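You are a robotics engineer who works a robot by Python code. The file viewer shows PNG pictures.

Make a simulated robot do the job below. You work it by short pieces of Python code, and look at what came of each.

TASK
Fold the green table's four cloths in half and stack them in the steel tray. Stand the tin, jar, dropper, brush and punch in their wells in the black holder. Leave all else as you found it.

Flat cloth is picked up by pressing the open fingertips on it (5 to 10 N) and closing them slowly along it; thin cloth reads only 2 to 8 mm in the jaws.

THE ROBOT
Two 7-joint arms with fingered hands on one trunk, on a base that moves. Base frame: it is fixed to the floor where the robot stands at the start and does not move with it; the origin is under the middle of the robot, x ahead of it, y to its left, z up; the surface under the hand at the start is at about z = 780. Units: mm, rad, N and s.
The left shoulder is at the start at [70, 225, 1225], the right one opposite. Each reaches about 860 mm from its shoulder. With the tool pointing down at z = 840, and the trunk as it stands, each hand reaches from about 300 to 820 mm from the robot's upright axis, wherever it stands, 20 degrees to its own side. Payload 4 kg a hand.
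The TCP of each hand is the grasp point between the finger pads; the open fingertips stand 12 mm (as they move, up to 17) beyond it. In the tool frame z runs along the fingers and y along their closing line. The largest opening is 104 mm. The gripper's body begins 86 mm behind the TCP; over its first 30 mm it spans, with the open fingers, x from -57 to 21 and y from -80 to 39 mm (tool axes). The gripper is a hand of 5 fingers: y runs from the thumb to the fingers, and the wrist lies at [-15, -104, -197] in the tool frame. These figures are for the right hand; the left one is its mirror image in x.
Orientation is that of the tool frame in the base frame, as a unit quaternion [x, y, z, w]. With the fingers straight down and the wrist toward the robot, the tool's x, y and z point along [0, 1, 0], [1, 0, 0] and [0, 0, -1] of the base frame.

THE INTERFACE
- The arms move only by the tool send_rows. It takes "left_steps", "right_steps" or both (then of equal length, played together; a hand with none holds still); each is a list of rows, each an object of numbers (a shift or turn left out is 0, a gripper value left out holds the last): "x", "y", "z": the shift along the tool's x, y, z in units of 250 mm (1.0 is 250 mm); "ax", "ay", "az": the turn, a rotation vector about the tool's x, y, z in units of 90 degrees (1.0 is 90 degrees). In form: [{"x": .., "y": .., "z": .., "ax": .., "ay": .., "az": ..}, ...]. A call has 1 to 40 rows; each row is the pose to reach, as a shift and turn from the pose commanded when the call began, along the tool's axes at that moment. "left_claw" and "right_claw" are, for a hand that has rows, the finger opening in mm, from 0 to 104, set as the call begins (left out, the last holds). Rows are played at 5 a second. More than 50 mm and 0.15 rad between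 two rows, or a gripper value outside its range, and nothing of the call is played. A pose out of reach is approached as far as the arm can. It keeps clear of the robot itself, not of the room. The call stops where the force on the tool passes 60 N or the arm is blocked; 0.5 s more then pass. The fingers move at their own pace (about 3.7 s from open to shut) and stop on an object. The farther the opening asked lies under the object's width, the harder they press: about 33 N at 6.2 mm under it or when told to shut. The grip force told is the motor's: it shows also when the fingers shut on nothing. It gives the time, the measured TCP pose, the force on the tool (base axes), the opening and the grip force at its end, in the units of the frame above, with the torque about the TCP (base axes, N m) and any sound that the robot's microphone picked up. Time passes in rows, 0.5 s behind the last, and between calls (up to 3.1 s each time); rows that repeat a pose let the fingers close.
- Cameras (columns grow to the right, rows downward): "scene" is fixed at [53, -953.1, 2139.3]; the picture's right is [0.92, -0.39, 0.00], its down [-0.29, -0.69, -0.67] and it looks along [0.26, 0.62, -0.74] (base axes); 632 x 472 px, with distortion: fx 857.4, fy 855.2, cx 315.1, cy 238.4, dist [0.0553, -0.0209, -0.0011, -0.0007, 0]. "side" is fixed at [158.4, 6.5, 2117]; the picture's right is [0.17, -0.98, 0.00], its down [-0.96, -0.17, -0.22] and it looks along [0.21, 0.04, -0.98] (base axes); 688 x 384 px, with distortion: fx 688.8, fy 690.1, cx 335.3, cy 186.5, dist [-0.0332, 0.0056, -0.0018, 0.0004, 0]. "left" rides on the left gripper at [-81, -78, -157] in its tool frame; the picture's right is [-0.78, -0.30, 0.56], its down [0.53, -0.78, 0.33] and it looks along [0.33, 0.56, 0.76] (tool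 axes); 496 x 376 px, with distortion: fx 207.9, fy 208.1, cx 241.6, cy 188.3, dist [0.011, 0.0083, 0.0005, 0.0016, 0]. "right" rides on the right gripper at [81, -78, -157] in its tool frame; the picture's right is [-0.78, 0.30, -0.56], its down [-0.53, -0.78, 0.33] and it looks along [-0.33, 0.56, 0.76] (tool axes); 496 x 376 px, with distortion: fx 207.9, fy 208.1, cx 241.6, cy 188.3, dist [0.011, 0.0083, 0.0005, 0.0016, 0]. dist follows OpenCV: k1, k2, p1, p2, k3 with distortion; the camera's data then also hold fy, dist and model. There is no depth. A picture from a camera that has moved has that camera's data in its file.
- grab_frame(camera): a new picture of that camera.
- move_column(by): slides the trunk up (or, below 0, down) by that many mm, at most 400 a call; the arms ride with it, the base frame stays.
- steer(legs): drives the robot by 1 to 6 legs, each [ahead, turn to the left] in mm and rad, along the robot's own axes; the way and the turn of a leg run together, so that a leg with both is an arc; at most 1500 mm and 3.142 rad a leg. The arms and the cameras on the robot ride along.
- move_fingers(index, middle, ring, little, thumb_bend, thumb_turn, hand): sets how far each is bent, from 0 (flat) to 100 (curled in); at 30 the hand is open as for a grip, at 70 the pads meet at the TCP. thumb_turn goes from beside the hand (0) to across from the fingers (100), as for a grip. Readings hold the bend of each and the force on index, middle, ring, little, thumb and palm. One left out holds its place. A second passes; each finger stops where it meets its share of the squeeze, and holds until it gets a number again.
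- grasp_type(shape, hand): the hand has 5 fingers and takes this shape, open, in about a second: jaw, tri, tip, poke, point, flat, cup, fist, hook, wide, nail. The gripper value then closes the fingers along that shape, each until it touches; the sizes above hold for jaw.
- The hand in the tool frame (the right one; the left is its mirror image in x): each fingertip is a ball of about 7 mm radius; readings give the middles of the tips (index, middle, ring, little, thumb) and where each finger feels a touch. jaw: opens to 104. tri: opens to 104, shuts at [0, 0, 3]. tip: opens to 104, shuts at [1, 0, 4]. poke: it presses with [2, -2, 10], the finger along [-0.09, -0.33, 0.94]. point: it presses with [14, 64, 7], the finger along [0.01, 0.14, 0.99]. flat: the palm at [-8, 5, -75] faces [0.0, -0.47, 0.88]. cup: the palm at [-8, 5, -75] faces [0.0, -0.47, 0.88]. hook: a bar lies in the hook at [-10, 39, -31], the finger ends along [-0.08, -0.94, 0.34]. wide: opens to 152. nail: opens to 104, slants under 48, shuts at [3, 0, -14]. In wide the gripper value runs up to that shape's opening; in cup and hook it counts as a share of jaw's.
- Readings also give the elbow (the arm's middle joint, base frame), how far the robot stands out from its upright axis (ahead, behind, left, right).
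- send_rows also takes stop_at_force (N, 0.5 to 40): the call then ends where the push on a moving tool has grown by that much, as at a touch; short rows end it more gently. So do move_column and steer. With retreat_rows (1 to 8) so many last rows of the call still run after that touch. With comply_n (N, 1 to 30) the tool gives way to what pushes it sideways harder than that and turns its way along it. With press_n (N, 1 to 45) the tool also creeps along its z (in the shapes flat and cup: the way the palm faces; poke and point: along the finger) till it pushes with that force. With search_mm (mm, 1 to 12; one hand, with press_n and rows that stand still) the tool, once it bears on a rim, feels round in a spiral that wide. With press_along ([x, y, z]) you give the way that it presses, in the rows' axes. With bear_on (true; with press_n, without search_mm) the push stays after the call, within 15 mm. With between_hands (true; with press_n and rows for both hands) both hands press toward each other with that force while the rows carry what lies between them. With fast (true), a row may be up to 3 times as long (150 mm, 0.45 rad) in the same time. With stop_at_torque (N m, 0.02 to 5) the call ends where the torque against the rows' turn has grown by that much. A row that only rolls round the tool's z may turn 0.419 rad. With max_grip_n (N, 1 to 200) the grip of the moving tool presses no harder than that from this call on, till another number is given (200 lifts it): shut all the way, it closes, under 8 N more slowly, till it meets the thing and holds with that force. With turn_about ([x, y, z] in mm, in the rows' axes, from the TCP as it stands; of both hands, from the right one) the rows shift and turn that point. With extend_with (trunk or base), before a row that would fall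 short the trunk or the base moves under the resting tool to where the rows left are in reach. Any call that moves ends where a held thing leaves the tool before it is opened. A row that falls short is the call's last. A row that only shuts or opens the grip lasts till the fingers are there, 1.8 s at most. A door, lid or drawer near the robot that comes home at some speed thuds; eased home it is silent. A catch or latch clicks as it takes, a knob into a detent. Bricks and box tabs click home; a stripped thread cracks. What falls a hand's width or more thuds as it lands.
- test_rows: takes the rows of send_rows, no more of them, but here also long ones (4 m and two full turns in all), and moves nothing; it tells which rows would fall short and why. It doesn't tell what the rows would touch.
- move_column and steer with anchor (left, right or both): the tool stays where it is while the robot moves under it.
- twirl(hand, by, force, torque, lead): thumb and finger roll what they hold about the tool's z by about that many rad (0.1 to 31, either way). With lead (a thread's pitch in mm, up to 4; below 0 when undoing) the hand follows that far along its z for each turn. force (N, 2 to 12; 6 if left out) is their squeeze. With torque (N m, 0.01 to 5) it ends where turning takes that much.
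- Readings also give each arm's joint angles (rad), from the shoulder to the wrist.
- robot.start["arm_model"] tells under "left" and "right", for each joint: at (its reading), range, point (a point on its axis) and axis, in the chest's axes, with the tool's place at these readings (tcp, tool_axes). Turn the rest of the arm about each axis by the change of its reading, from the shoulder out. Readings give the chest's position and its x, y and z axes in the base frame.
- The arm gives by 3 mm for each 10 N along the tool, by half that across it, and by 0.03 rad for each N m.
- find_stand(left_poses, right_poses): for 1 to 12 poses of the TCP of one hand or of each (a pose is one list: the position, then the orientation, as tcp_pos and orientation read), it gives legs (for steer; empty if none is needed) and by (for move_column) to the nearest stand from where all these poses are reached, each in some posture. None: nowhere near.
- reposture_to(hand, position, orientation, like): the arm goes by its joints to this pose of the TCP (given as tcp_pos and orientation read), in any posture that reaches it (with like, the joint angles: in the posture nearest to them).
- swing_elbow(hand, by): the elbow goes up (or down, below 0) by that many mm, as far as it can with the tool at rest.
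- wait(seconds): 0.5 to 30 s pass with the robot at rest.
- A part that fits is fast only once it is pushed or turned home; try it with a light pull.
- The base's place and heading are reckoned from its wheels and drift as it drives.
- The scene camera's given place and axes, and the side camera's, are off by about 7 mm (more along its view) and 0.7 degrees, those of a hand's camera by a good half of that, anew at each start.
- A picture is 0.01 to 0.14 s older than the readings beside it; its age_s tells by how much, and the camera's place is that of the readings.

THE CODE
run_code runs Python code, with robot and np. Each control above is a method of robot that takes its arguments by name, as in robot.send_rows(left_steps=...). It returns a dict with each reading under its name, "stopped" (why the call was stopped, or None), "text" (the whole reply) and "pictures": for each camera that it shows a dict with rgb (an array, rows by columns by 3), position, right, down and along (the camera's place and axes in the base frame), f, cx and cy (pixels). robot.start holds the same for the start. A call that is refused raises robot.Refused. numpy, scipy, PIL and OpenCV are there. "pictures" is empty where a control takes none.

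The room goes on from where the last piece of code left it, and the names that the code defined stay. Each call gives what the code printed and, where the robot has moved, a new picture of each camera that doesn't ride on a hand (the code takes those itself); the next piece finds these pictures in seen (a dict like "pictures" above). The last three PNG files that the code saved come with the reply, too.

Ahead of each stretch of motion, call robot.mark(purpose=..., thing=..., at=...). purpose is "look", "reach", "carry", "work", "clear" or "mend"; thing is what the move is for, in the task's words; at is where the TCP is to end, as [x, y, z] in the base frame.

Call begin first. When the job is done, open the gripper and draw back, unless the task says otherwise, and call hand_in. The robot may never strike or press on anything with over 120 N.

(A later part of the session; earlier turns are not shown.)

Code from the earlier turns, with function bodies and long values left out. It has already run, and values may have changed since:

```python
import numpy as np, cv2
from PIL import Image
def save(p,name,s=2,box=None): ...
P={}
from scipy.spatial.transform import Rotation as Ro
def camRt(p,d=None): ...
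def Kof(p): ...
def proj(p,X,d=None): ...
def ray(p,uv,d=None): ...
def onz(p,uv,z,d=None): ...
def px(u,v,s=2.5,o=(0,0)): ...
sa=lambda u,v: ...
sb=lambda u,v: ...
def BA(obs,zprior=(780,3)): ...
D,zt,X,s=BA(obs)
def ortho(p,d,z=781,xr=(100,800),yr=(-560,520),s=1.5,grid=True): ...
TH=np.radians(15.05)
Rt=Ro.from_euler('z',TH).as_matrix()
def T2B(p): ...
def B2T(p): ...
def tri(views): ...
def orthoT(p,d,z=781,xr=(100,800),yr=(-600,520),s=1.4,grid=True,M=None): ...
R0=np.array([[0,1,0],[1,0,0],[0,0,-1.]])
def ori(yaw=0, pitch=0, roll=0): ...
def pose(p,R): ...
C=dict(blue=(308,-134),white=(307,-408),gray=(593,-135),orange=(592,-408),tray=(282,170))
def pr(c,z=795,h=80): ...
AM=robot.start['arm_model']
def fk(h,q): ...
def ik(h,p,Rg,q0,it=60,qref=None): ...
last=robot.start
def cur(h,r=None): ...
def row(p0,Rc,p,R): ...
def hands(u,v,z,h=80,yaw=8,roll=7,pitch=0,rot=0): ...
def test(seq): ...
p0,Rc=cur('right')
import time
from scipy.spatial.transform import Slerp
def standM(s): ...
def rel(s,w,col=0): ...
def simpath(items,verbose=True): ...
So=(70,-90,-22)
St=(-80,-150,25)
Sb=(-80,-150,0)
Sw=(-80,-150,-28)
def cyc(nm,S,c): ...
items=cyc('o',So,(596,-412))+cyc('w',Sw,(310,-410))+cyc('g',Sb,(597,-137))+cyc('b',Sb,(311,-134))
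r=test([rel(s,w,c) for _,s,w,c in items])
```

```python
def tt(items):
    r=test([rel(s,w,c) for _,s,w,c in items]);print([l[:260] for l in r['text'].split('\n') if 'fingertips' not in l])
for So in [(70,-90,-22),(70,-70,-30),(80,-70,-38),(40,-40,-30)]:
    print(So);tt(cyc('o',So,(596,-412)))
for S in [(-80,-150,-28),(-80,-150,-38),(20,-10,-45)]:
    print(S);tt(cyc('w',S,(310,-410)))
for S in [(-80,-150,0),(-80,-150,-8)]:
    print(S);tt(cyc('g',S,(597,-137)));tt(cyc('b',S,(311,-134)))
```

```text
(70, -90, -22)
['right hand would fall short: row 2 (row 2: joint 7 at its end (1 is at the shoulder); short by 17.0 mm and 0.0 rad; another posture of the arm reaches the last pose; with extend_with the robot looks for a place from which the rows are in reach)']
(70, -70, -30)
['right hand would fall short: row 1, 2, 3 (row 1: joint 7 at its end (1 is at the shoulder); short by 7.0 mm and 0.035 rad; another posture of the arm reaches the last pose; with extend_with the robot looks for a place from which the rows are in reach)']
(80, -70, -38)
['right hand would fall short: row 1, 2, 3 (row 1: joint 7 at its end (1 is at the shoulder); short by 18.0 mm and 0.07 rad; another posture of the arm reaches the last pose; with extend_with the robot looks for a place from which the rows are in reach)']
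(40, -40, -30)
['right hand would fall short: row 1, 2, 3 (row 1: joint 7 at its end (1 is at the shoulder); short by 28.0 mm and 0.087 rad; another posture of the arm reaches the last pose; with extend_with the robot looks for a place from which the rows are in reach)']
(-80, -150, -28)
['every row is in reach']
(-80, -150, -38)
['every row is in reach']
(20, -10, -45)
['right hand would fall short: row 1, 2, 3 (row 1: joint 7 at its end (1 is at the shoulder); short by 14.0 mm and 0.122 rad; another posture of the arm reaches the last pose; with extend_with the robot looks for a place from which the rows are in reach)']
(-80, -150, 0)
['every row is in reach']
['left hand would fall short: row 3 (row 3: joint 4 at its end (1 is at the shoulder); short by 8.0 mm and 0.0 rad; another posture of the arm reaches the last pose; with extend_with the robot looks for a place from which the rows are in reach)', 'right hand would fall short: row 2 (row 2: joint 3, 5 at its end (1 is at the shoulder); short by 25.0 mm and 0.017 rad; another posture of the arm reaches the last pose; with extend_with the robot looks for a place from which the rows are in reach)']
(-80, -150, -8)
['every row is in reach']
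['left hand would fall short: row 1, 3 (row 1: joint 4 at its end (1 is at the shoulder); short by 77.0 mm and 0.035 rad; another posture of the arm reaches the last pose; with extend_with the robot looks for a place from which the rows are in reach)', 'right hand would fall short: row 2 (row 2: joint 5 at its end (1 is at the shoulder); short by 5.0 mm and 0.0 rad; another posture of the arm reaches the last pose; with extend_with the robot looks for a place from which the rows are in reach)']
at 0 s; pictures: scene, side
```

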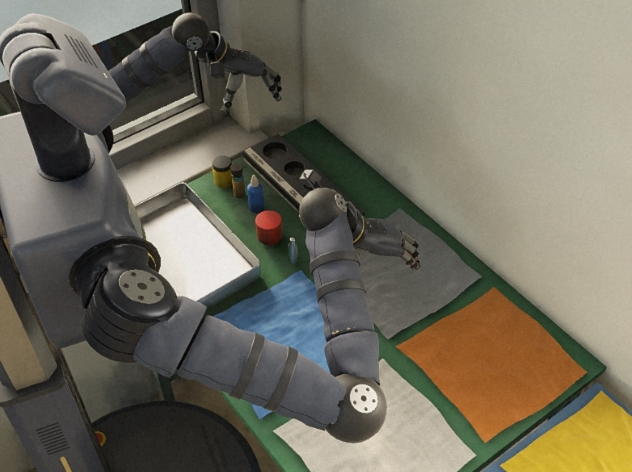

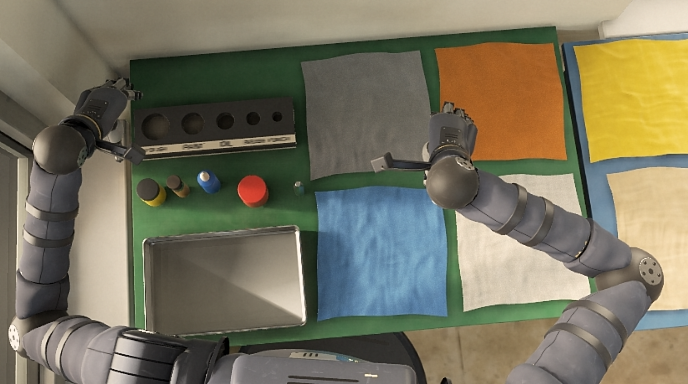

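```python
def drive(s,legs):
    u,v,t=s;t=np.radians(t);out=[]
    for d,a in legs:
        for k in range(20):
            u+=d/20*np.cos(t+a/40);v+=d/20*np.sin(t+a/40);t+=a/20;out.append((u,v,np.degrees(t)))
    return out
S0=(0.8,-0.2,-15.05+0.0)
l1=[[135,np.radians(-30)]];So=drive(S0,l1)[-1];print(So)
l2=[[-40,np.radians(50)],[-165,np.radians(15)]];St=drive(So,l2)[-1];print(St)
Sw=(St[0],St[1],-32);Sb=(St[0],St[1],-3)
keep=last
last=dict(last);w=rel(So,hands(570,-412,940))['right']
qn,e,pts=ik('right',w[0]-[0,0,1224.5],w[1],[0.5,0.4,-0.3,1.7,0.7,-1.5,0.1],it=200);print(qn.round(2).tolist(),e,pts[3])
last['right_joint angles']=qn
simpath(cyc('o',So,(596,-412))+cyc('w',Sw,(310,-410))+cyc('g',Sb,(597,-137))+cyc('b',Sb,(311,-134)))
last=keep
ims=[orthoT(P[c],D[c],z=783,xr=(150,750),yr=(-560,20),s=1.5) for c in ['side','scene']]
Image.fromarray(np.hstack(ims)).save('a.png')
Image.fromarray(orthoT(P['right'],D['right'],z=783,xr=(150,750),yr=(-560,20),s=1.5)).save('b.png')
```

```text
(np.float64(116.32749968716803), np.float64(-67.03432318766744), np.float64(-45.05000000000002))
(np.float64(-80.73148407847515), np.float64(-89.22139044329384), np.float64(19.949999999999967))
[0.89, 0.06, -0.57, 1.23, 0.83, -1.39, -0.29] 4.131284775915569e-05 [ 336.7 -232.9 -195. ]
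ohov       | l e0 elb[451. -19. 925.] q[ 0.4  0.2 -0.5  2.  -0.2 -1.9  1.1] | r e0 elb[ 188. -461. 1020.] q[ 0.9  0.  -0.6  1.2  0.8 -1.3 -0.3]
opick      | l e0 elb[436.  16. 914.] q[ 0.3  0.2 -0.5  1.8 -0.2 -1.5  1.2] | r e0 elb[ 209. -435. 1018.] q[ 0.8 -0.1 -0.6  0.8  0.8 -1.  -0.6]
oup        | l e0 elb[413. -64. 924.] q[ 0.4 -0.  -0.4  2.1 -0.4 -1.9  0.9] | r e0 elb[ 195. -470. 1035.] q[ 0.9  0.  -0.6  1.2  0.8 -1.4 -0.3]
trayhov    | l e0 elb[  4. 284. 940.] q[ 0.4  0.3 -0.1  2.   0.7 -1.7 -0. ] | r e0 elb[ 203. -199.  936.] q[ 0.5 -0.  -0.8  2.  -0.2 -1.9  1. ]
tray1      | l e0 elb[-20. 274. 928.] q[ 0.3  0.3 -0.1  2.   0.6 -1.6 -0.1] | r e0 elb[ 188. -221.  924.] q[ 0.4  0.  -0.9  2.  -0.2 -1.8  1. ]
tray2      | l e0 elb[-186.  229.  919.] q[-0.3  0.3  0.1  2.1  0.8 -1.1 -0.4] | r e0 elb[ 115. -272.  898.] q[ 0.1  0.1 -1.2  1.9 -0.6 -1.6  1.3]
tray3      | l e0 elb[-106.  279.  922.] q[ 0.   0.4 -0.   2.2  0.7 -1.6 -0.1] | r e0 elb[ 136. -215.  908.] q[ 0.2 -0.  -1.   2.1 -0.4 -1.9  1.1]
whov       | l e0 elb[100. -43. 912.] q[ 0.1 -0.2 -0.7  2.  -0.6 -1.8  0.9] | r e0 elb[ -98. -540.  984.] q[ 0.5  0.6 -0.5  1.8  0.9 -1.3 -0. ]
wpick      | l e0 elb[ 98.  -2. 901.] q[ 0.1 -0.1 -0.6  1.8 -0.6 -1.5  1. ] | r e0 elb[ -96. -511.  960.] q[ 0.4  0.5 -0.5  1.6  0.9 -1.1 -0.2]
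wup        | l e0 elb[111. -69. 923.] q[ 0.2 -0.3 -0.7  2.1 -0.6 -1.9  0.8] | r e0 elb[ -84. -551.  998.] q[ 0.6  0.6 -0.5  1.9  1.  -1.4  0. ]
trayhov    | l e0 elb[ 19. 244. 929.] q[ 0.4  0.2 -0.   2.   0.6 -1.8 -0.2] | r e0 elb[ 231. -212.  948.] q[ 0.5  0.  -0.9  2.  -0.1 -2.   1.1]
tray1      | l e0 elb[ -6. 234. 918.] q[ 0.3  0.2 -0.   2.   0.5 -1.6 -0.2] | r e0 elb[ 216. -233.  936.] q[ 0.5  0.1 -0.9  2.  -0.1 -1.8  1.1]
tray2      | l e0 elb[-167.  183.  905.] q[-0.2  0.2  0.2  2.1  0.7 -1.2 -0.5] | r e0 elb[ 146. -272.  905.] q[ 0.2  0.1 -1.3  1.9 -0.6 -1.7  1.4]
tray3      | l e0 elb[-87. 235. 906.] q[ 0.   0.2  0.1  2.2  0.6 -1.7 -0.2] | r e0 elb[ 168. -221.  916.] q[ 0.3  0.  -1.1  2.1 -0.3 -2.   1.2]
ghov       | l e0 elb[207.  82. 971.] q[ 0.6 -0.1 -0.2  1.4  0.  -1.4  0.2] | r e0 elb[ 212. -405. 1009.] q[ 0.8  0.3 -0.6  1.4  0.5 -1.3  0.4]
gpick      | l e0 elb[202.  84. 967.] q[ 0.6 -0.1 -0.2  1.1  0.  -1.1  0.2] | r e0 elb[ 208. -379.  996.] q[ 0.7  0.2 -0.7  1.   0.5 -1.   0.3]
gup        | l e0 elb[222.  79. 985.] q[ 0.7 -0.1 -0.2  1.5  0.  -1.5  0.2] | r e0 elb[ 225. -407. 1024.] q[ 0.8  0.3 -0.6  1.4  0.5 -1.4  0.4]
trayhov    | l e0 elb[ 22. 238. 928.] q[ 0.4  0.1 -0.   2.   0.5 -1.8 -0.2] | r e0 elb[ 240. -216.  953.] q[ 0.6  0.1 -0.9  2.  -0.1 -2.   1.1]
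tray1      | l e0 elb[ -3. 228. 917.] q[ 0.3  0.1 -0.   2.   0.5 -1.7 -0.2] | r e0 elb[ 225. -236.  940.] q[ 0.5  0.1 -1.   2.  -0.1 -1.8  1.2]
tray2      | l e0 elb[-164.  176.  903.] q[-0.2  0.2  0.2  2.1  0.7 -1.2 -0.5] | r e0 elb[ 157. -271.  908.] q[ 0.3  0.1 -1.3  1.9 -0.5 -1.7  1.5]
tray3      | l e0 elb[-84. 228. 904.] q[ 0.   0.2  0.1  2.2  0.6 -1.7 -0.2] | r e0 elb[ 151. -218.  912.] q[ 0.3 -0.  -1.1  2.1 -0.4 -2.   1.1]
bhov       | l e0 elb[-30.  90. 898.] q[-0.1 -0.1 -0.5  2.4 -0.3 -1.7  0.3] | r e0 elb[  34. -490.  948.] q[ 0.2  0.6 -0.7  2.4  0.3 -1.6  0.8]
bpick      | l e0 elb[-59. 121. 900.] q[-0.2 -0.  -0.4  2.1 -0.2 -1.3  0.3] | r e0 elb[   0. -488.  942.] q[ 0.1  0.6 -0.7  2.2  0.1 -1.2  0.8]
bup        | l e0 elb[  7.  68. 900.] q[-0.  -0.2 -0.5  2.5 -0.3 -1.9  0.2] | r e4 elb[  29. -384.  905.] q[ 0.1  0.2 -0.4  2.5  0.2 -1.9  0.4]
trayhov    | l e0 elb[ 35. 209. 926.] q[ 0.4  0.   0.1  2.   0.4 -1.8 -0.3] | r e0 elb[ 155. -174.  924.] q[ 0.3 -0.2 -0.7  2.  -0.4 -1.9  0.8]
tray1      | l e0 elb[  9. 199. 914.] q[ 0.3  0.   0.1  2.   0.4 -1.7 -0.3] | r e0 elb[ 139. -197.  913.] q[ 0.3 -0.1 -0.7  2.  -0.4 -1.8  0.8]
tray2      | l e0 elb[-145.  144.  898.] q[-0.2  0.   0.2  2.1  0.7 -1.3 -0.6] | r e0 elb[  59. -267.  894.] q[-0.   0.  -1.1  1.9 -0.7 -1.5  1.2]
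tray3      | l e0 elb[-66. 195. 899.] q[ 0.1  0.1  0.2  2.2  0.6 -1.8 -0.3] | r e0 elb[  78. -201.  903.] q[ 0.1 -0.2 -0.9  2.1 -0.6 -1.8  0.9]
at 0 s; pictures: a.png, b.png
```

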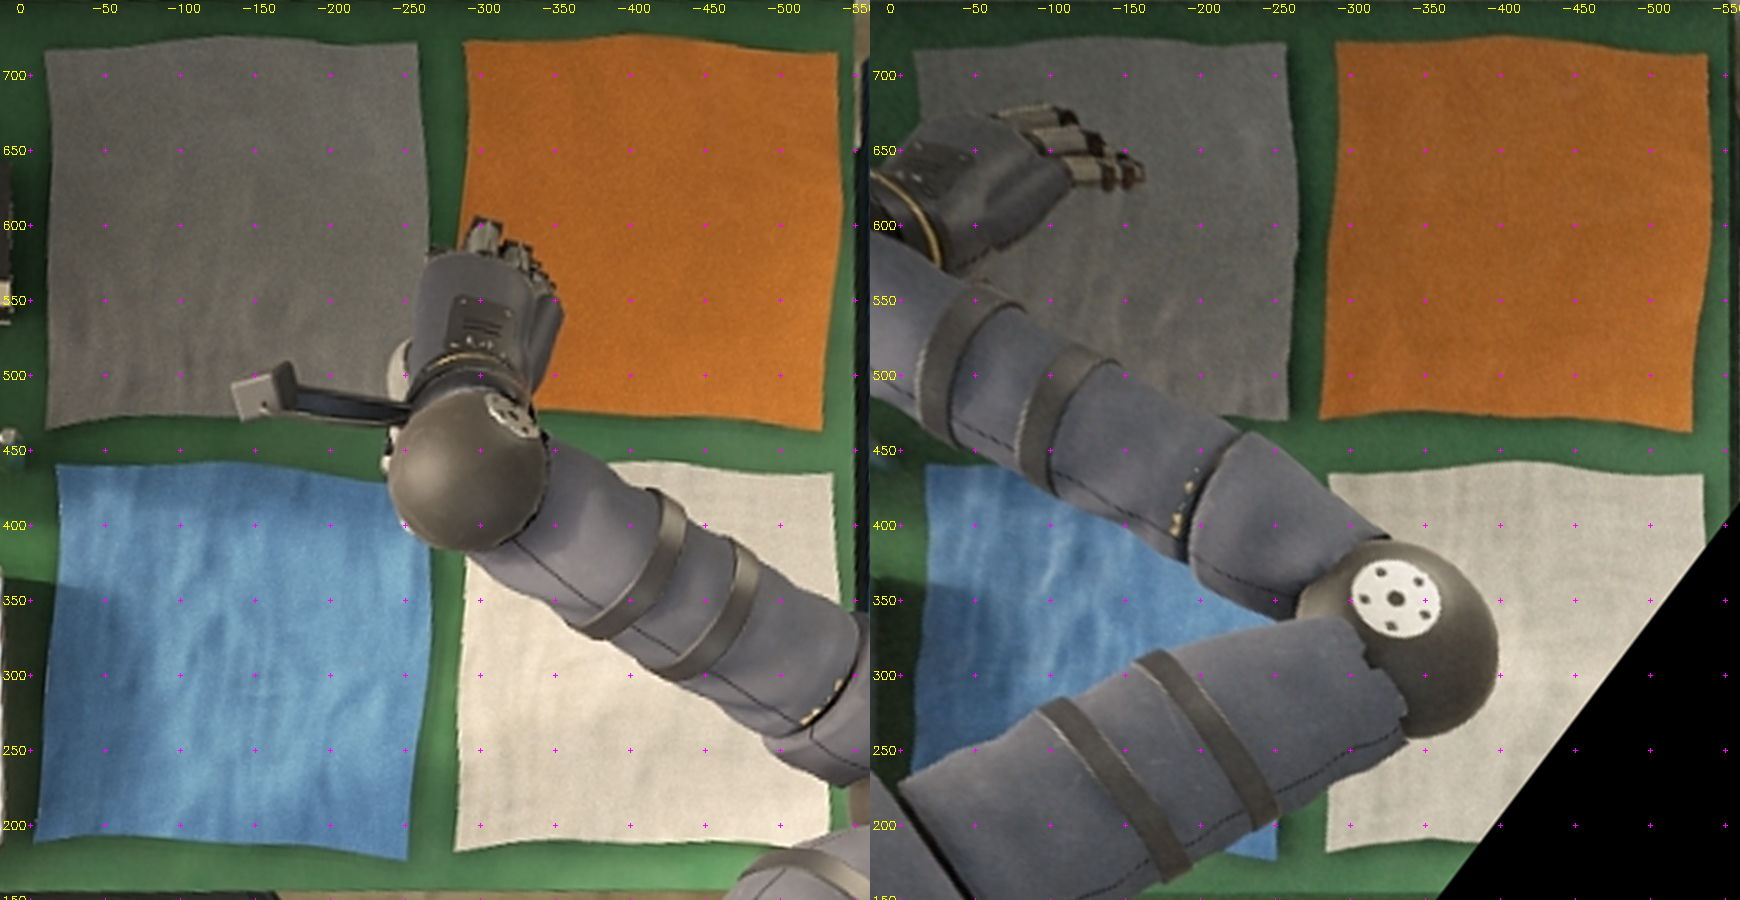

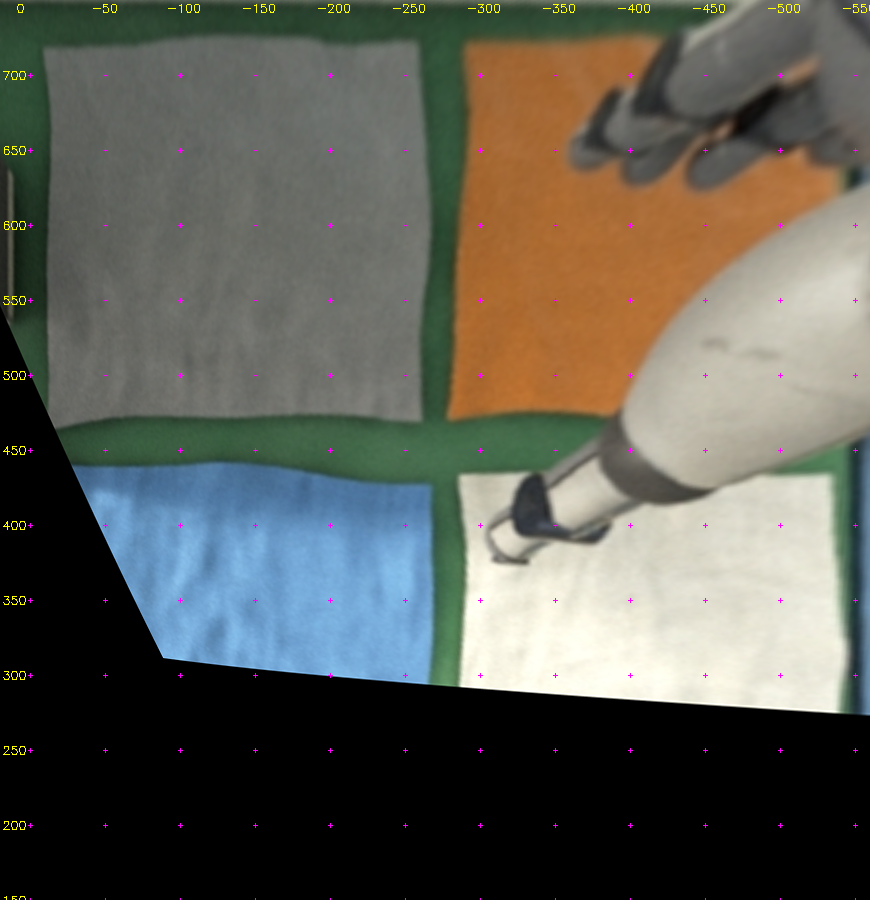

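```python
l1=[[65,np.radians(-62)],[105,np.radians(57)]];So=drive(S0,l1)[-1];print(np.array(So))
l2=[[-195,np.radians(46)]];St=drive(So,l2)[-1];print(np.array(St))
Sw=(St[0],St[1],-30);Sg=(St[0],St[1],-3);Sb=(St[0],St[1],-3)
def cyc(nm,S,c,du=-20,dv=0):
    return [(nm+'hov',S,hands(c[0]-20,c[1],890),0),(nm+'pick',S,hands(c[0],c[1],795),0),(nm+'up',S,hands(c[0]+du,c[1]+dv,945),0),
     ('trayhov',St,hands(340,166,945),0),('tray1',St,hands(340,166,900),0),('tray2',St,hands(240,166,802,pitch=5),0),('tray3',St,hands(260,166,890),0)]
A=cyc('o',So,(596,-412),-60,40)+cyc('w',Sw,(310,-410),0,0);B=cyc('g',Sg,(597,-137),-100)+cyc('b',Sb,(311,-134),30)
simpath(A+B);tt(A);tt(B)
```

```text
[ 110.4 -120.3  -20. ]
[ -79.1 -130.    26. ]
ohov       | l e0 elb[393. -19. 937.] q[ 0.5 -0.1 -0.8  1.8 -0.2 -1.7  1. ] | r e0 elb[ 186. -650. 1103.] q[ 0.9  0.9 -1.2  1.7 -2.   0.9 -2.8]
opick      | l e0 elb[380.   2. 926.] q[ 0.4 -0.  -0.8  1.6 -0.2 -1.4  1.1] | r e0 elb[ 207. -624. 1064.] q[ 0.9  0.8 -1.2  1.5 -2.1  0.7 -2.9]
oup        | l e0 elb[390. -11. 934.] q[ 0.4 -0.  -0.8  2.  -0.2 -1.9  0.9] | r e0 elb[ 170. -661. 1120.] q[ 1.   1.  -1.1  2.  -2.1  1.  -2.6]
trayhov    | l e0 elb[-22. 300. 976.] q[ 0.5  0.4 -0.3  1.9  0.8 -1.5 -0. ] | r e0 elb[ 354. -242. 1046.] q[ 1.   0.3 -1.3  2.  -2.8  1.9 -1.5]
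tray1      | l e0 elb[-39. 290. 963.] q[ 0.5  0.4 -0.3  1.8  0.8 -1.4 -0.1] | r e0 elb[ 347. -253. 1033.] q[ 0.9  0.3 -1.3  1.9 -2.8  1.8 -1.4]
tray2      | l e0 elb[-180.  265.  944.] q[-0.   0.6 -0.2  2.   0.8 -1.1 -0.2] | r e0 elb[ 340. -183. 1055.] q[ 1.1  0.1 -1.9  1.9 -2.8  1.8 -0.8]
tray3      | l e0 elb[-122.  298.  958.] q[ 0.2  0.6 -0.2  2.   0.9 -1.4 -0. ] | r e0 elb[ 370. -197. 1099.] q[ 1.2  0.2 -1.7  2.  -2.6  1.8 -1. ]
whov       | l e0 elb[137. -31. 903.] q[ 0.2 -0.1 -0.8  2.1 -0.5 -1.8  1. ] | r e0 elb[ -50. -680. 1223.] q[ 1.6  0.9 -2.1  1.9 -2.1  0.5 -2.4]
wpick      | l e0 elb[130.   8. 897.] q[ 0.1  0.  -0.7  1.9 -0.4 -1.5  1.1] | r e0 elb[ -15. -663. 1163.] q[ 1.4  0.7 -2.   1.7 -2.3  0.4 -2.3]
wup        | l e0 elb[139. -75. 914.] q[ 0.2 -0.2 -0.7  2.2 -0.5 -2.   0.8] | r e0 elb[ -42. -677. 1257.] q[ 1.8  0.8 -2.1  1.9 -1.9  0.6 -2.5]
trayhov    | l e0 elb[  4. 240. 948.] q[ 0.5  0.2 -0.1  1.9  0.7 -1.7 -0.2] | r e0 elb[ 403. -223. 1210.] q[ 1.5  0.3 -1.8  2.  -2.3  1.6 -1. ]
tray1      | l e0 elb[-16. 229. 936.] q[ 0.4  0.2 -0.1  1.8  0.6 -1.6 -0.2] | r e0 elb[ 400. -219. 1185.] q[ 1.5  0.3 -1.9  1.9 -2.4  1.5 -0.9]
tray2      | l e0 elb[-153.  190.  908.] q[-0.1  0.3  0.   2.   0.7 -1.3 -0.5] | r e0 elb[ 349. -152. 1100.] q[ 1.2 -0.  -2.1  1.9 -2.7  1.7 -0.7]
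tray3      | l e0 elb[-91. 228. 919.] q[ 0.2  0.3 -0.   2.   0.7 -1.6 -0.2] | r e0 elb[ 380. -177. 1155.] q[ 1.4  0.1 -1.9  2.  -2.4  1.7 -0.8]
ghov       | l e0 elb[204.  77. 963.] q[ 0.6  0.  -0.2  1.4  0.1 -1.4  0.2] | r e0 elb[ 285. -481. 1205.] q[ 1.5  0.4 -2.   1.3 -2.1  0.7 -2. ]
gpick      | l e0 elb[200.  74. 960.] q[ 0.6 -0.  -0.2  1.2  0.1 -1.1  0.2] | r e0 elb[ 289. -439. 1143.] q[ 1.3  0.3 -2.   1.  -2.1  0.5 -2.1]
gup        | l e0 elb[174.  79. 942.] q[ 0.5  0.  -0.2  1.9  0.1 -1.7  0.3] | r e0 elb[ 261. -529. 1240.] q[ 1.6  0.5 -1.9  1.8 -2.2  0.9 -1.8]
trayhov    | l e0 elb[  9. 230. 946.] q[ 0.5  0.2 -0.1  1.9  0.6 -1.7 -0.2] | r e0 elb[ 402. -220. 1222.] q[ 1.6  0.3 -1.9  2.  -2.3  1.6 -0.9]
tray1      | l e0 elb[-12. 220. 933.] q[ 0.4  0.2 -0.1  1.8  0.6 -1.6 -0.3] | r e0 elb[ 400. -215. 1195.] q[ 1.5  0.2 -1.9  1.9 -2.4  1.5 -0.9]
tray2      | l e0 elb[-148.  178.  904.] q[-0.1  0.2  0.1  2.   0.7 -1.3 -0.5] | r e0 elb[ 350. -146. 1109.] q[ 1.2 -0.  -2.1  1.9 -2.6  1.7 -0.6]
tray3      | l e0 elb[-86. 217. 916.] q[ 0.2  0.3 -0.   2.   0.7 -1.6 -0.3] | r e0 elb[ 381. -172. 1166.] q[ 1.4  0.1 -1.9  2.  -2.4  1.7 -0.8]
bhov       | l e0 elb[-38.  88. 896.] q[-0.2  0.  -0.4  2.5 -0.1 -1.6  0.2] | r e0 elb[ 255. -541. 1218.] q[ 1.6  0.6 -2.2  2.4 -2.7  1.2 -1.1]
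bpick      | l e0 elb[-64. 108. 901.] q[-0.3  0.1 -0.3  2.2 -0.1 -1.3  0.3] | r e3 elb[ 262. -518. 1165.] q[ 1.4  0.5 -2.3  2.1 -2.8  1.1 -1.1]
bup        | l e0 elb[ 57.  65. 899.] q[ 0.1 -0.1 -0.3  2.4 -0.1 -1.9  0.2] | r e0 elb[ 240. -561. 1240.] q[ 1.7  0.7 -2.   2.3 -2.5  1.2 -1.4]
trayhov    | l e0 elb[ 20. 209. 942.] q[ 0.5  0.1 -0.   1.9  0.6 -1.8 -0.3] | r e0 elb[ 403. -221. 1219.] q[ 1.6  0.3 -1.8  2.  -2.3  1.6 -1. ]
tray1      | l e0 elb[ -1. 198. 929.] q[ 0.4  0.1 -0.   1.8  0.5 -1.6 -0.3] | r e0 elb[ 400. -216. 1193.] q[ 1.5  0.2 -1.9  1.9 -2.4  1.5 -0.9]
tray2      | l e0 elb[-133.  154.  899.] q[-0.   0.2  0.1  2.   0.7 -1.4 -0.6] | r e0 elb[ 350. -147. 1107.] q[ 1.2 -0.  -2.1  1.9 -2.6  1.7 -0.6]
tray3      | l e0 elb[-72. 192. 909.] q[ 0.2  0.2  0.1  2.   0.6 -1.7 -0.3] | r e0 elb[ 380. -173. 1164.] q[ 1.4  0.1 -1.9  2.  -2.4  1.7 -0.8]
['every row is in reach']
['right hand would fall short: row 9 (row 9: joint 5 at its end (1 is at the shoulder); short by 44.0 mm and 0.0 rad; another posture of the arm reaches the last pose; with extend_with the robot looks for a place from which the rows are in reach)']
at 0 s; pictures: scene, side
```

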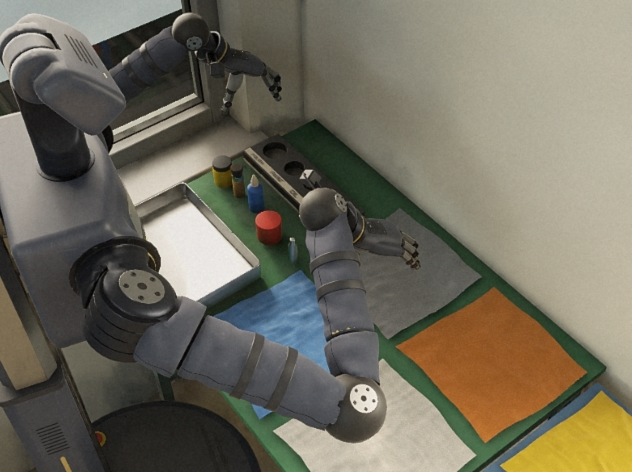

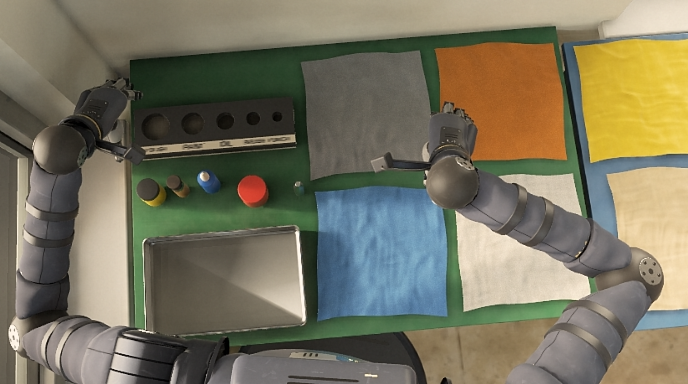

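```python
from scipy.interpolate import PchipInterpolator
def plan(seq,vmax=40,amax=0.12,ease=True,n=None):
    hs=list(seq[0]);Pp={};Rv={};c0={}
    for h in hs:
        p0,Rc=cur(h);c0[h]=(p0,Rc)
        Pp[h]=np.array([p0]+[w[h][0] for w in seq]);Rv[h]=np.array([np.zeros(3)]+[Ro.from_matrix(Rc.T@w[h][1]).as_rotvec() for w in seq])
    d=np.max([np.maximum(np.linalg.norm(np.diff(Pp[h],axis=0),axis=1)/vmax,np.linalg.norm(np.diff(Rv[h],axis=0),axis=1)/amax) for h in hs],axis=0)+1e-3
    s=np.r_[0,np.cumsum(d)]
    N=n or int(np.ceil(s[-1]*(1.25 if ease else 1)))+(1 if ease else 0)
    while True:
        t=np.linspace(0,1,N+1)[1:]
        if ease:
            g=np.linspace(0,1,201);vel=np.clip(np.minimum(g,1-g)/0.22,0,1)+0.15;cs=np.r_[0,np.cumsum((vel[1:]+vel[:-1])/2)];t=np.interp(t,g,cs/cs[-1])
        out={};ok=True;path={}
        for h in hs:
            p=PchipInterpolator(s,Pp[h])(t*s[-1]);rv=PchipInterpolator(s,Rv[h])(t*s[-1]);p0,Rc=c0[h]
            if np.linalg.norm(np.diff(np.r_[[p0],p],axis=0),axis=1).max()>48 or np.linalg.norm(np.diff(np.r_[[np.zeros(3)],rv],axis=0),axis=1).max()>0.145: ok=False
            out[h+'_steps']=[row(p0,Rc,p[i],Rc@Ro.from_rotvec(rv[i]).as_matrix()) for i in range(N)]
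        if ok: return out
        N+=1
def upd(r):
    global last
    last=dict(last);last.update({k:v for k,v in r.items() if k!='pictures'});return r
def show(hs=('left','right'),full=False):
    print('t',last['clock'],'stopped',last['stopped'],'base',last['robot x, y, heading'],'chest z',last['chest position'][2],[ (k,last[k]) for k in last if 'sound' in k])
    for h in hs:
        print(' ',h,'T',B2T(last[h+'_tcp_pos']),'F',last[h+'_wrist_force'],'gap',last[h+'_finger_gap'],'grip',last[h+'_grip_force'],'ff',last[h+'_finger forces'],'elb',B2T(last[h+'_elbow']).round(),'q',np.round(last[h+'_joint angles'],2).tolist())
        if full: print('    tips',last[h+'_fingertips'])
def chk(rows):
    r=robot.test_rows(**rows);ok='every row is in reach' in r['text']
    if not ok: print([l[:300] for l in r['text'].split('\n') if 'fingertips' not in l])
    return ok
def go(seq,vmax=40,amax=0.12,ease=True,n=None,force=False,**kw):
    rows=plan(seq,vmax,amax,ease,n)
    if not chk(rows) and not force: raise RuntimeError('not in reach')
    r=upd(robot.send_rows(**rows,**kw));show(list(seq[0]));return r
def stand():
    x,y,a=last['robot x, y, heading'];p=B2T([x,y,0]);return (p[0],p[1],np.degrees(a-TH))
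def carry(w,Sfrom,Sto):  # poses w as they should be at stand Sto -> poses now at Sfrom
    R,t=standM(Sfrom);return {h:(R@p+t,R@Rr) for h,(p,Rr) in rel(Sto,w).items()}
def grab(*cs):
    o={}
    for c in cs:o[c]=robot.grab_frame(camera=c)['pictures'][c]
    return o
S0=stand();So=drive(S0,l1)[-1];print(S0,So)
w=carry(hands(570,-412,935),S0,So)
robot.mark(purpose='reach',thing='orange cloth',at=[float(a) for a in hands(595,-412,796)['right'][0]])
r=go([w],left_claw=50,right_claw=50)
print(r['text'])
```

```text
(np.float64(0.7725596770362181), np.float64(-0.20772950059559325), np.float64(-14.820816881947673)) (np.float64(110.88241250536358), np.float64(-119.82345621706999), np.float64(-19.820816881947632))
t 3.8 stopped None base [0.8, 0.0, 0.004] chest z 1224.7 []
  left T [ 476.4 -172.   934.6] F [0.9, -0.5, 0.1] gap 49.2 grip 0.0 ff [0.0, 0.0, 0.0, 0.1, 0.0, 0.1] elb [340. 143. 979.] q [0.7, 0.05, -0.96, 1.83, 0.05, -1.84, 1.2]
  right T [ 490.3 -331.1  935. ] F [-0.6, 0.4, -0.5] gap 49.2 grip 0.0 ff [0.0, 0.0, 0.0, 0.1, 0.1, 0.0] elb [ 118. -529. 1117.] q [0.99, 0.93, -1.1, 1.8, -2.0, 0.98, -2.78]
clock: 3.8
left_tcp_pos: [504.7, -42.4, 934.6]
left_orientation: [0.63, 0.774, -0.037, 0.047]
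left_wrist_force: [0.9, -0.5, 0.1]
left_moment: [0.03, 0.05, -0.04]
left_finger_gap: 49.2
left_grip_force: 0.0
left_shape: jaw
left_bend: [51.0, 51.0, 50.0, 51.0, 50.0, 100.0]
left_finger forces: [0.0, 0.0, 0.0, 0.1, 0.0, 0.1]
left_fingertips: [[-6.2, 31.7, 4.4], [10.9, 31.6, 4.1], [26.5, 32.7, -0.3], [41.8, 34.5, -12.3], [0.1, -33.0, 3.2]]
left_joint angles: [0.698, 0.052, -0.958, 1.834, 0.049, -1.84, 1.204]
left_elbow: [291.0, 226.0, 979.0]
right_tcp_pos: [559.4, -192.4, 935.0]
right_orientation: [0.515, 0.855, 0.031, -0.052]
right_wrist_force: [-0.6, 0.4, -0.5]
right_moment: [0.08, -0.19, 0.16]
right_finger_gap: 49.2
right_grip_force: 0.0
right_shape: jaw
right_bend: [51.0, 50.0, 51.0, 51.0, 50.0, 100.0]
right_finger forces: [0.0, 0.0, 0.0, 0.1, 0.1, 0.0]
right_fingertips: [[6.5, 31.8, 4.0], [-10.8, 32.2, 3.4], [-27.0, 33.9, 0.0], [-41.9, 35.8, -12.8], [-0.2, -32.8, 3.6]]
right_joint angles: [0.991, 0.934, -1.103, 1.803, -1.995, 0.983, -2.782]
right_elbow: [251.0, -480.0, 1117.0]
left joints allow a turn about the tool's z of: [4.189, -0.349]
right joints allow a turn about the tool's z of: [5.934, 0.0]
trunk travel left (down, up): [-720.0, 220.0]
robot x, y, heading: [0.8, 0.0, 0.004]
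stands out: [630.0, 270.0, 310.0, 560.0]
chest position: [0.2, -0.1, 1224.7]
chest axes: [[1.0, 0.0, -0.0001], [0.0, 1.0, 0.0001], [0.0001, -0.0001, 1.0]]
at 4 s; pictures: scene, side
```

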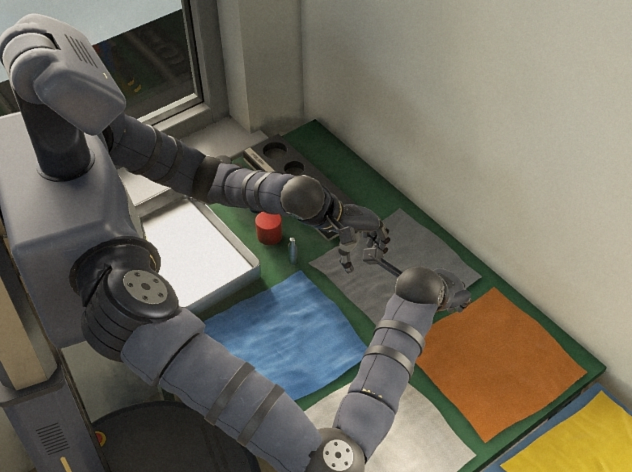

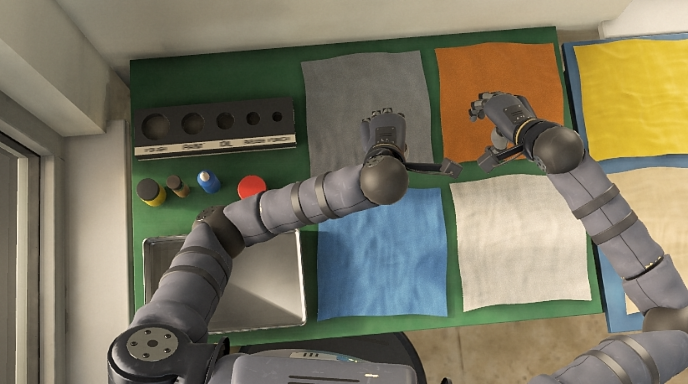

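```python
P1=grab('left','right','side','scene');L1=dict(last)
r=upd(robot.steer(legs=[[float(a),float(b)] for a,b in l1]));show();print(np.array(stand()))
P2=grab('left','right','side','scene');L2=dict(last)
Image.fromarray(np.hstack([P1['left']['rgb'],P1['right']['rgb']])).resize((1984,752),Image.LANCZOS).save('a.png')
Image.fromarray(np.hstack([P2['left']['rgb'],P2['right']['rgb']])).resize((1984,752),Image.LANCZOS).save('b.png')
ims=[orthoT(P2[c],D[c],z=783,xr=(380,760),yr=(-600,-180),s=2) for c in ['left','right']]
Image.fromarray(np.hstack(ims)).save('c.png')
```

```text
t 9.6 stopped None base [131.7, -84.6, -0.101] chest z 1224.7 []
  left T [ 559.7 -333.9  935.6] F [0.4, -0.8, 0.1] gap 49.2 grip 0.1 ff [0.0, 0.0, 0.0, 0.0, 0.1, 0.0] elb [454.  -9. 979.] q [0.7, 0.05, -0.95, 1.84, 0.05, -1.85, 1.21]
  right T [ 559.1 -494.   935.3] F [1.6, -0.3, -0.7] gap 49.2 grip 0.1 ff [0.0, 0.0, 0.0, 0.0, 0.1, 0.0] elb [ 171. -655. 1117.] q [0.99, 0.93, -1.1, 1.8, -2.0, 0.98, -2.78]
[ 105.2 -115.9  -20.8]
at 10 s; pictures: scene, side, a.png, b.png, c.png
```

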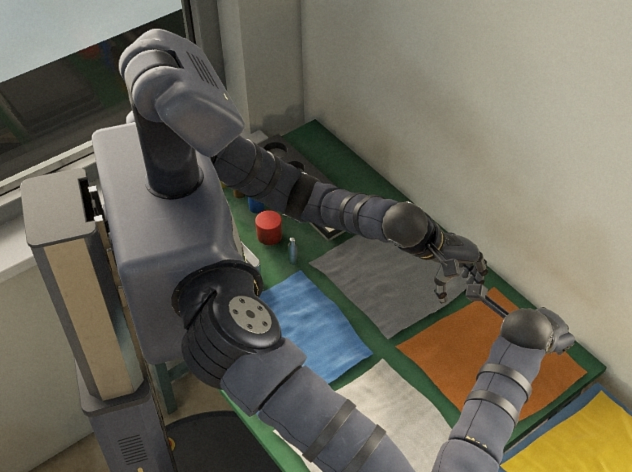

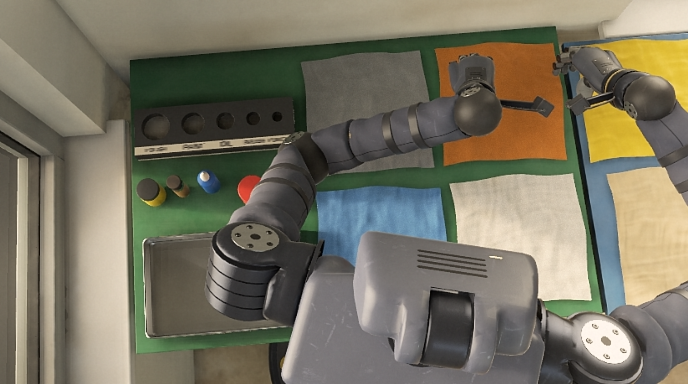

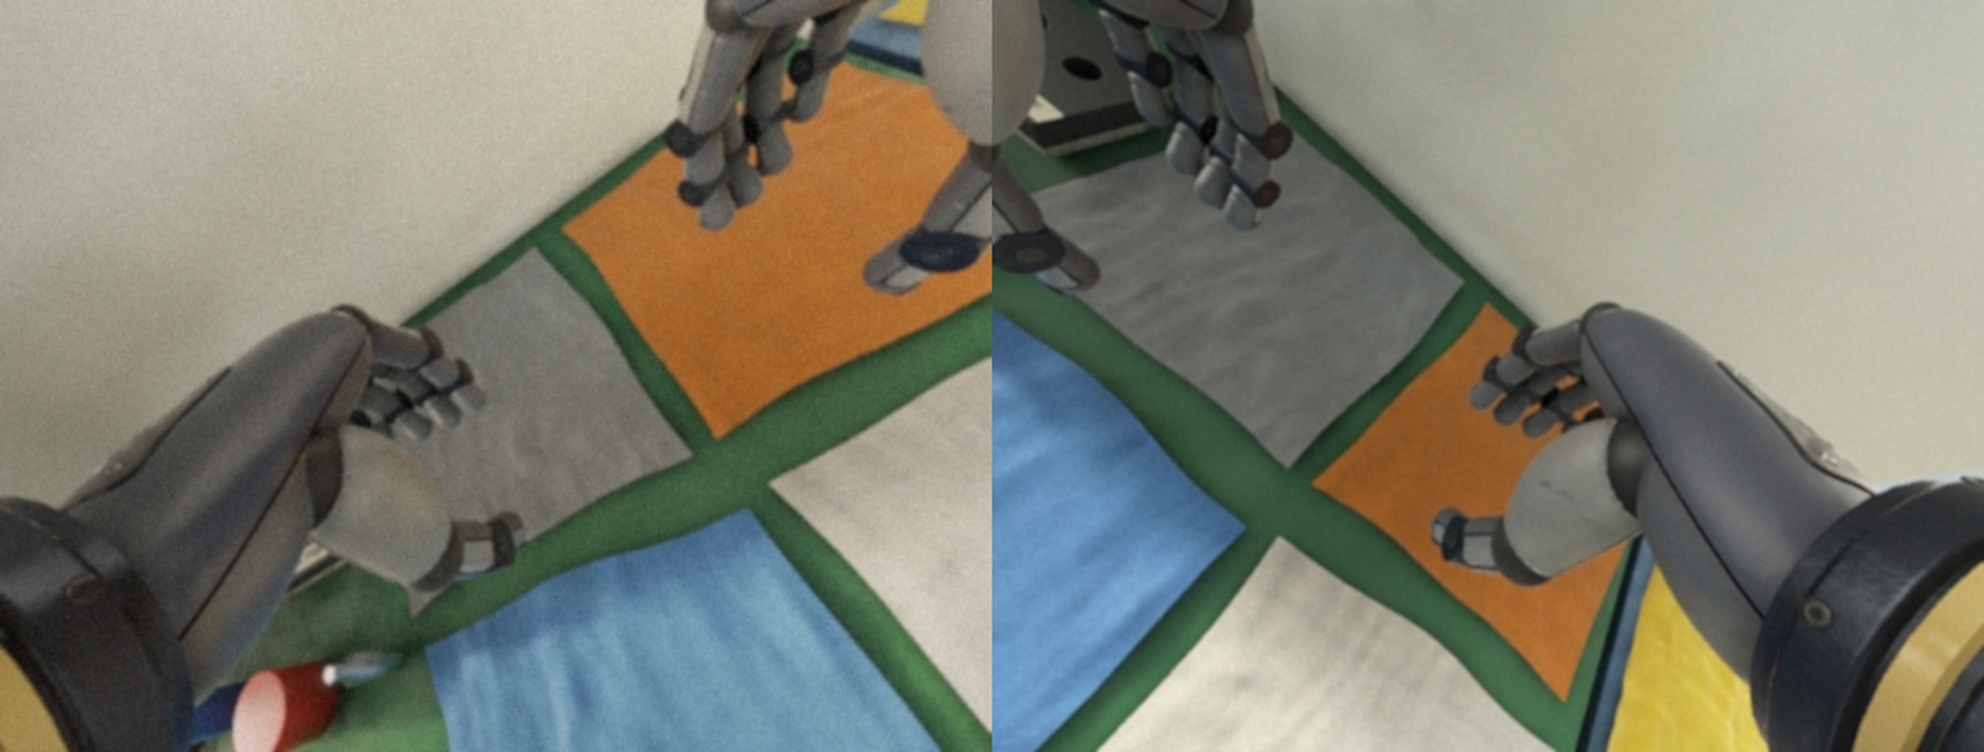

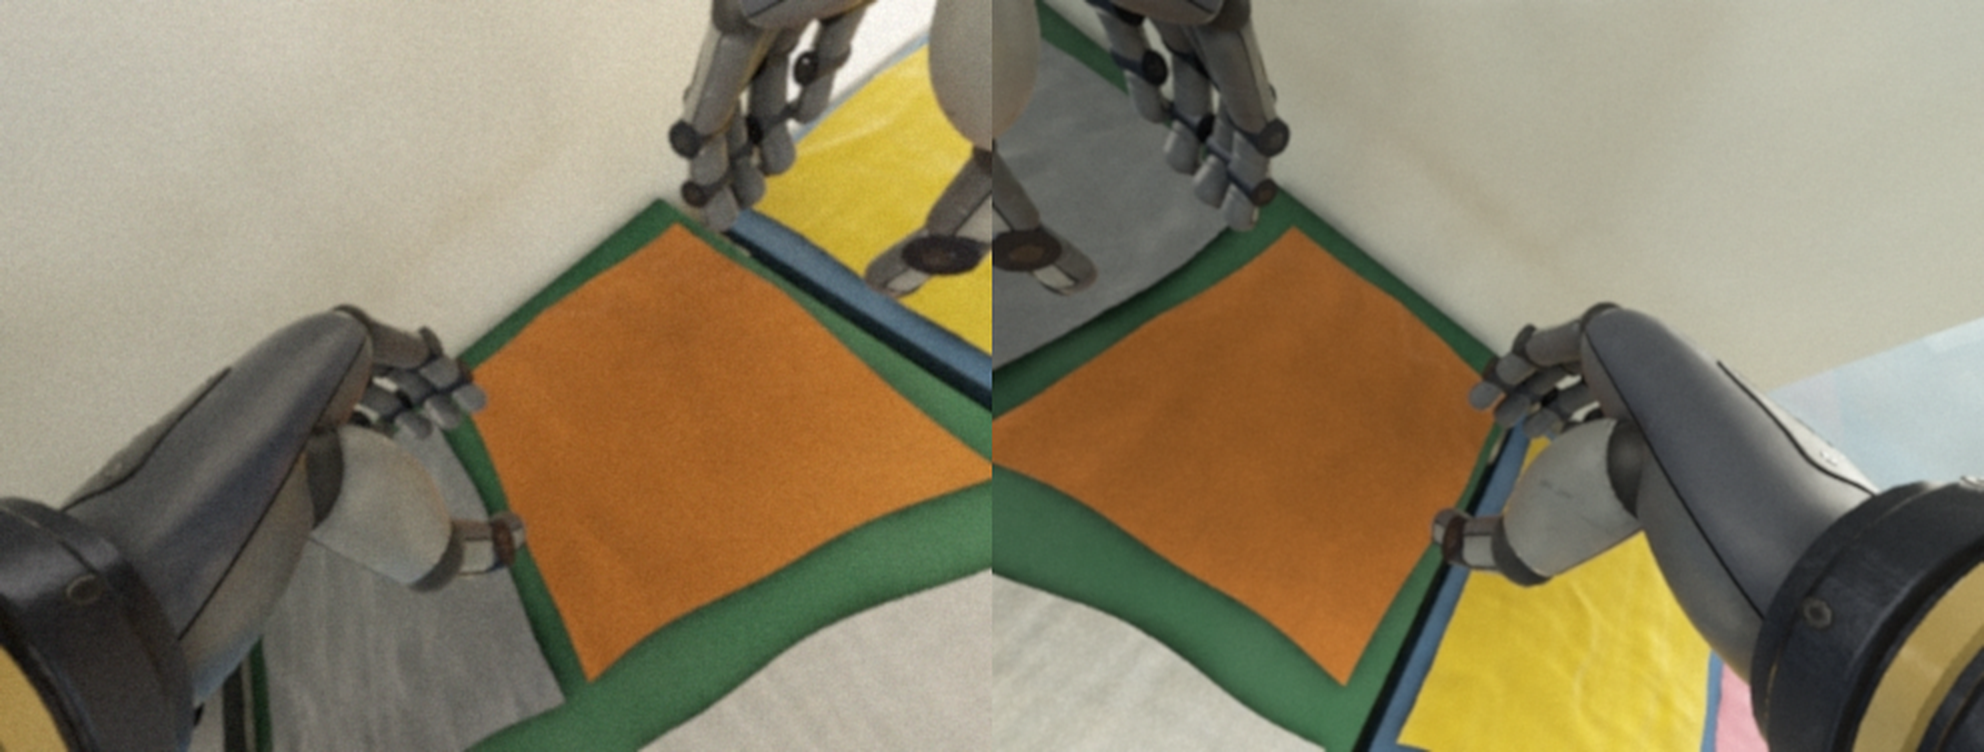

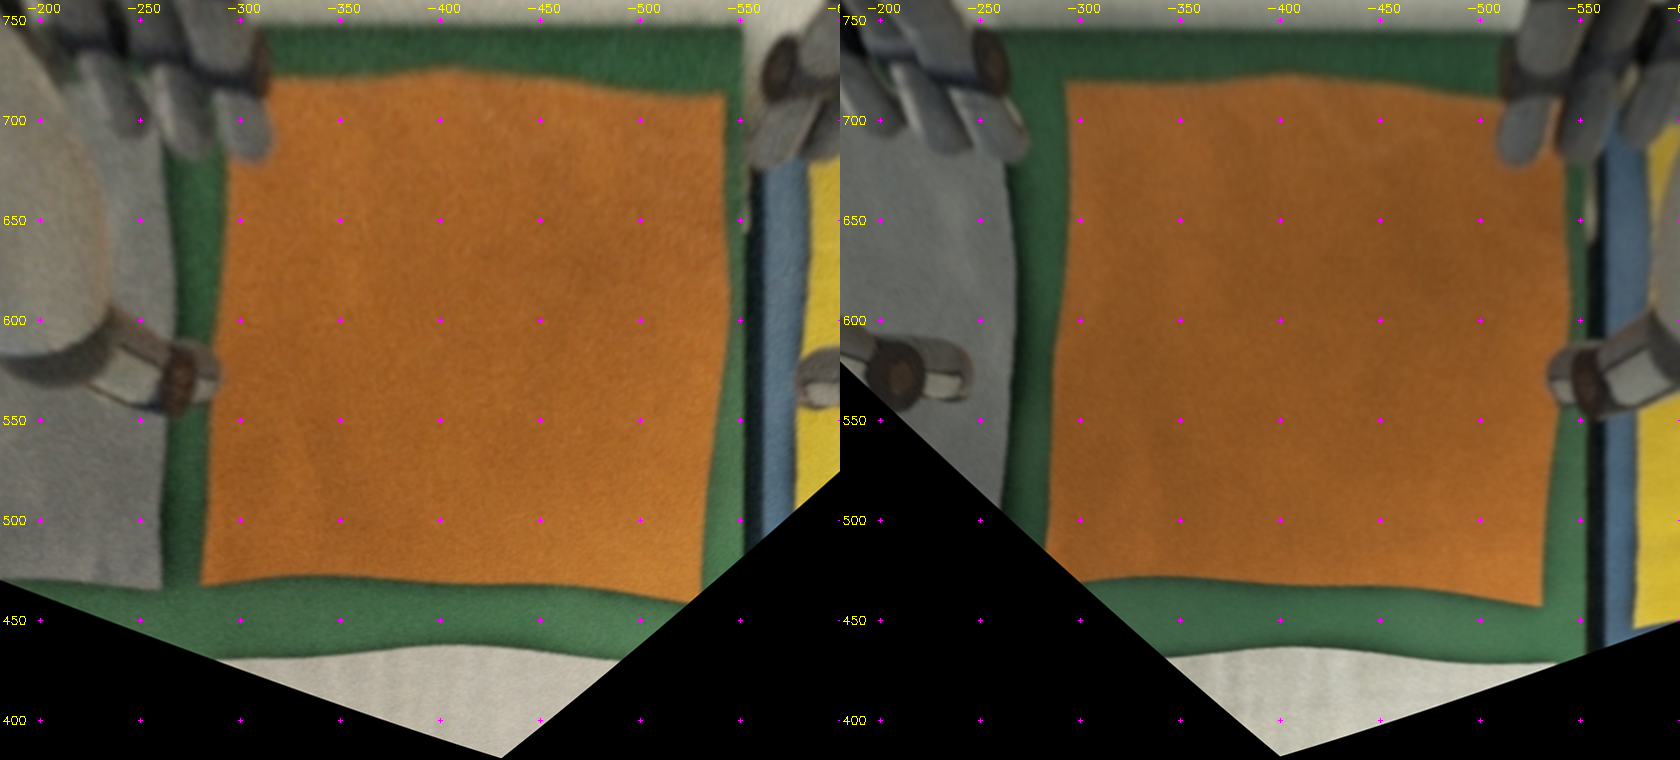

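```python
def still(n,hs=('left','right')): return {h+'_steps':[dict(x=0.0) for _ in range(n)] for h in hs}
c=(592.5,-415.5);rot=-2.5
robot.mark(purpose='reach',thing='orange cloth',at=[float(a) for a in hands(*c,794,rot=rot)['right'][0]])
go([hands(c[0]-3,c[1],845,rot=rot,pitch=0.7),hands(*c,799,rot=rot,pitch=0.7)],vmax=30)
r=upd(robot.send_rows(**still(5),press_n=7));show(full=True)
P3=grab('left','right')
def duo(Pn,name,s=2): Image.fromarray(np.hstack([Pn['left']['rgb'],Pn['right']['rgb']])).resize((int(992*s),int(376*s)),Image.LANCZOS).save(name)
duo(P3,'a.png');print(r['text'][-900:])
```

```text
t 11.6 stopped None base [131.7, -84.6, -0.103] chest z 1224.4 []
  left T [ 596.5 -335.9  798.5] F [-0.7, -0.8, 0.3] gap 49.2 grip 0.0 ff [0.0, 0.0, 0.0, 0.1, 0.1, 0.0] elb [430.  22. 953.] q [0.57, 0.11, -1.02, 1.54, -0.03, -1.41, 1.24]
  right T [ 589.  -495.6  798.4] F [0.7, -0.7, 1.3] gap 49.2 grip 0.1 ff [0.0, 0.0, 0.1, 0.1, 0.1, 0.0] elb [ 194. -621. 1061.] q [0.83, 0.76, -1.18, 1.48, -2.12, 0.71, -2.87]
t 12.9 stopped None base [131.7, -84.6, -0.103] chest z 1224.6 []
  left T [ 596.6 -336.7  792.6] F [0.6, 0.6, 6.3] gap 49.5 grip 0.1 ff [0.0, 0.1, 0.0, 0.0, 0.0, 0.0] elb [428.  21. 952.] q [0.57, 0.11, -1.02, 1.52, -0.04, -1.39, 1.24]
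    tips [[-6.2, 31.7, 4.4], [11.4, 32.3, 2.7], [26.5, 32.7, -0.3], [41.8, 34.5, -12.3], [0.1, -33.0, 3.2]]
  right T [ 589.9 -494.7  793.8] F [1.2, -1.1, 5.3] gap 49.2 grip 0.0 ff [0.0, 0.1, 0.1, 0.0, 0.1, 0.0] elb [ 194. -620. 1058.] q [0.83, 0.75, -1.19, 1.47, -2.13, 0.69, -2.87]
    tips [[6.5, 31.8, 4.0], [-10.8, 32.2, 3.4], [-27.0, 33.9, 0.0], [-41.9, 35.8, -12.8], [-0.2, -32.8, 3.6]]
.042, -0.044]
right_wrist_force: [1.2, -1.1, 5.3]
right_mean force: [1.09, -0.29, 2.22]
right_moment: [0.09, -0.07, 0.18]
right_finger_gap: 49.2
right_grip_force: 0.0
right_shape: jaw
right_bend: [51.0, 51.0, 51.0, 51.0, 50.0, 100.0]
right_finger forces: [0.0, 0.1, 0.1, 0.0, 0.1, 0.0]
right_fingertips: [[6.5, 31.8, 4.0], [-10.8, 32.2, 3.4], [-27.0, 33.9, 0.0], [-41.9, 35.8, -12.8], [-0.2, -32.8, 3.6]]
right_joint angles: [0.826, 0.754, -1.189, 1.471, -2.131, 0.691, -2.866]
right_elbow: [348.0, -548.0, 1058.0]
left joints allow a turn about the tool's z of: [2.793, -0.698]
right joints allow a turn about the tool's z of: [2.793, 0.0]
trunk travel left (down, up): [-720.0, 220.0]
robot x, y, heading: [131.7, -84.6, -0.103]
stands out: [660.0, 270.0, 320.0, 510.0]
chest position: [128.8, -87.1, 1224.6]
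chest axes: [[0.9955, -0.0951, 0.001], [0.0951, 0.9955, -0.0002], [-0.0009, 0.0003, 1.0]]
at 13 s; pictures: scene, side, a.png
```

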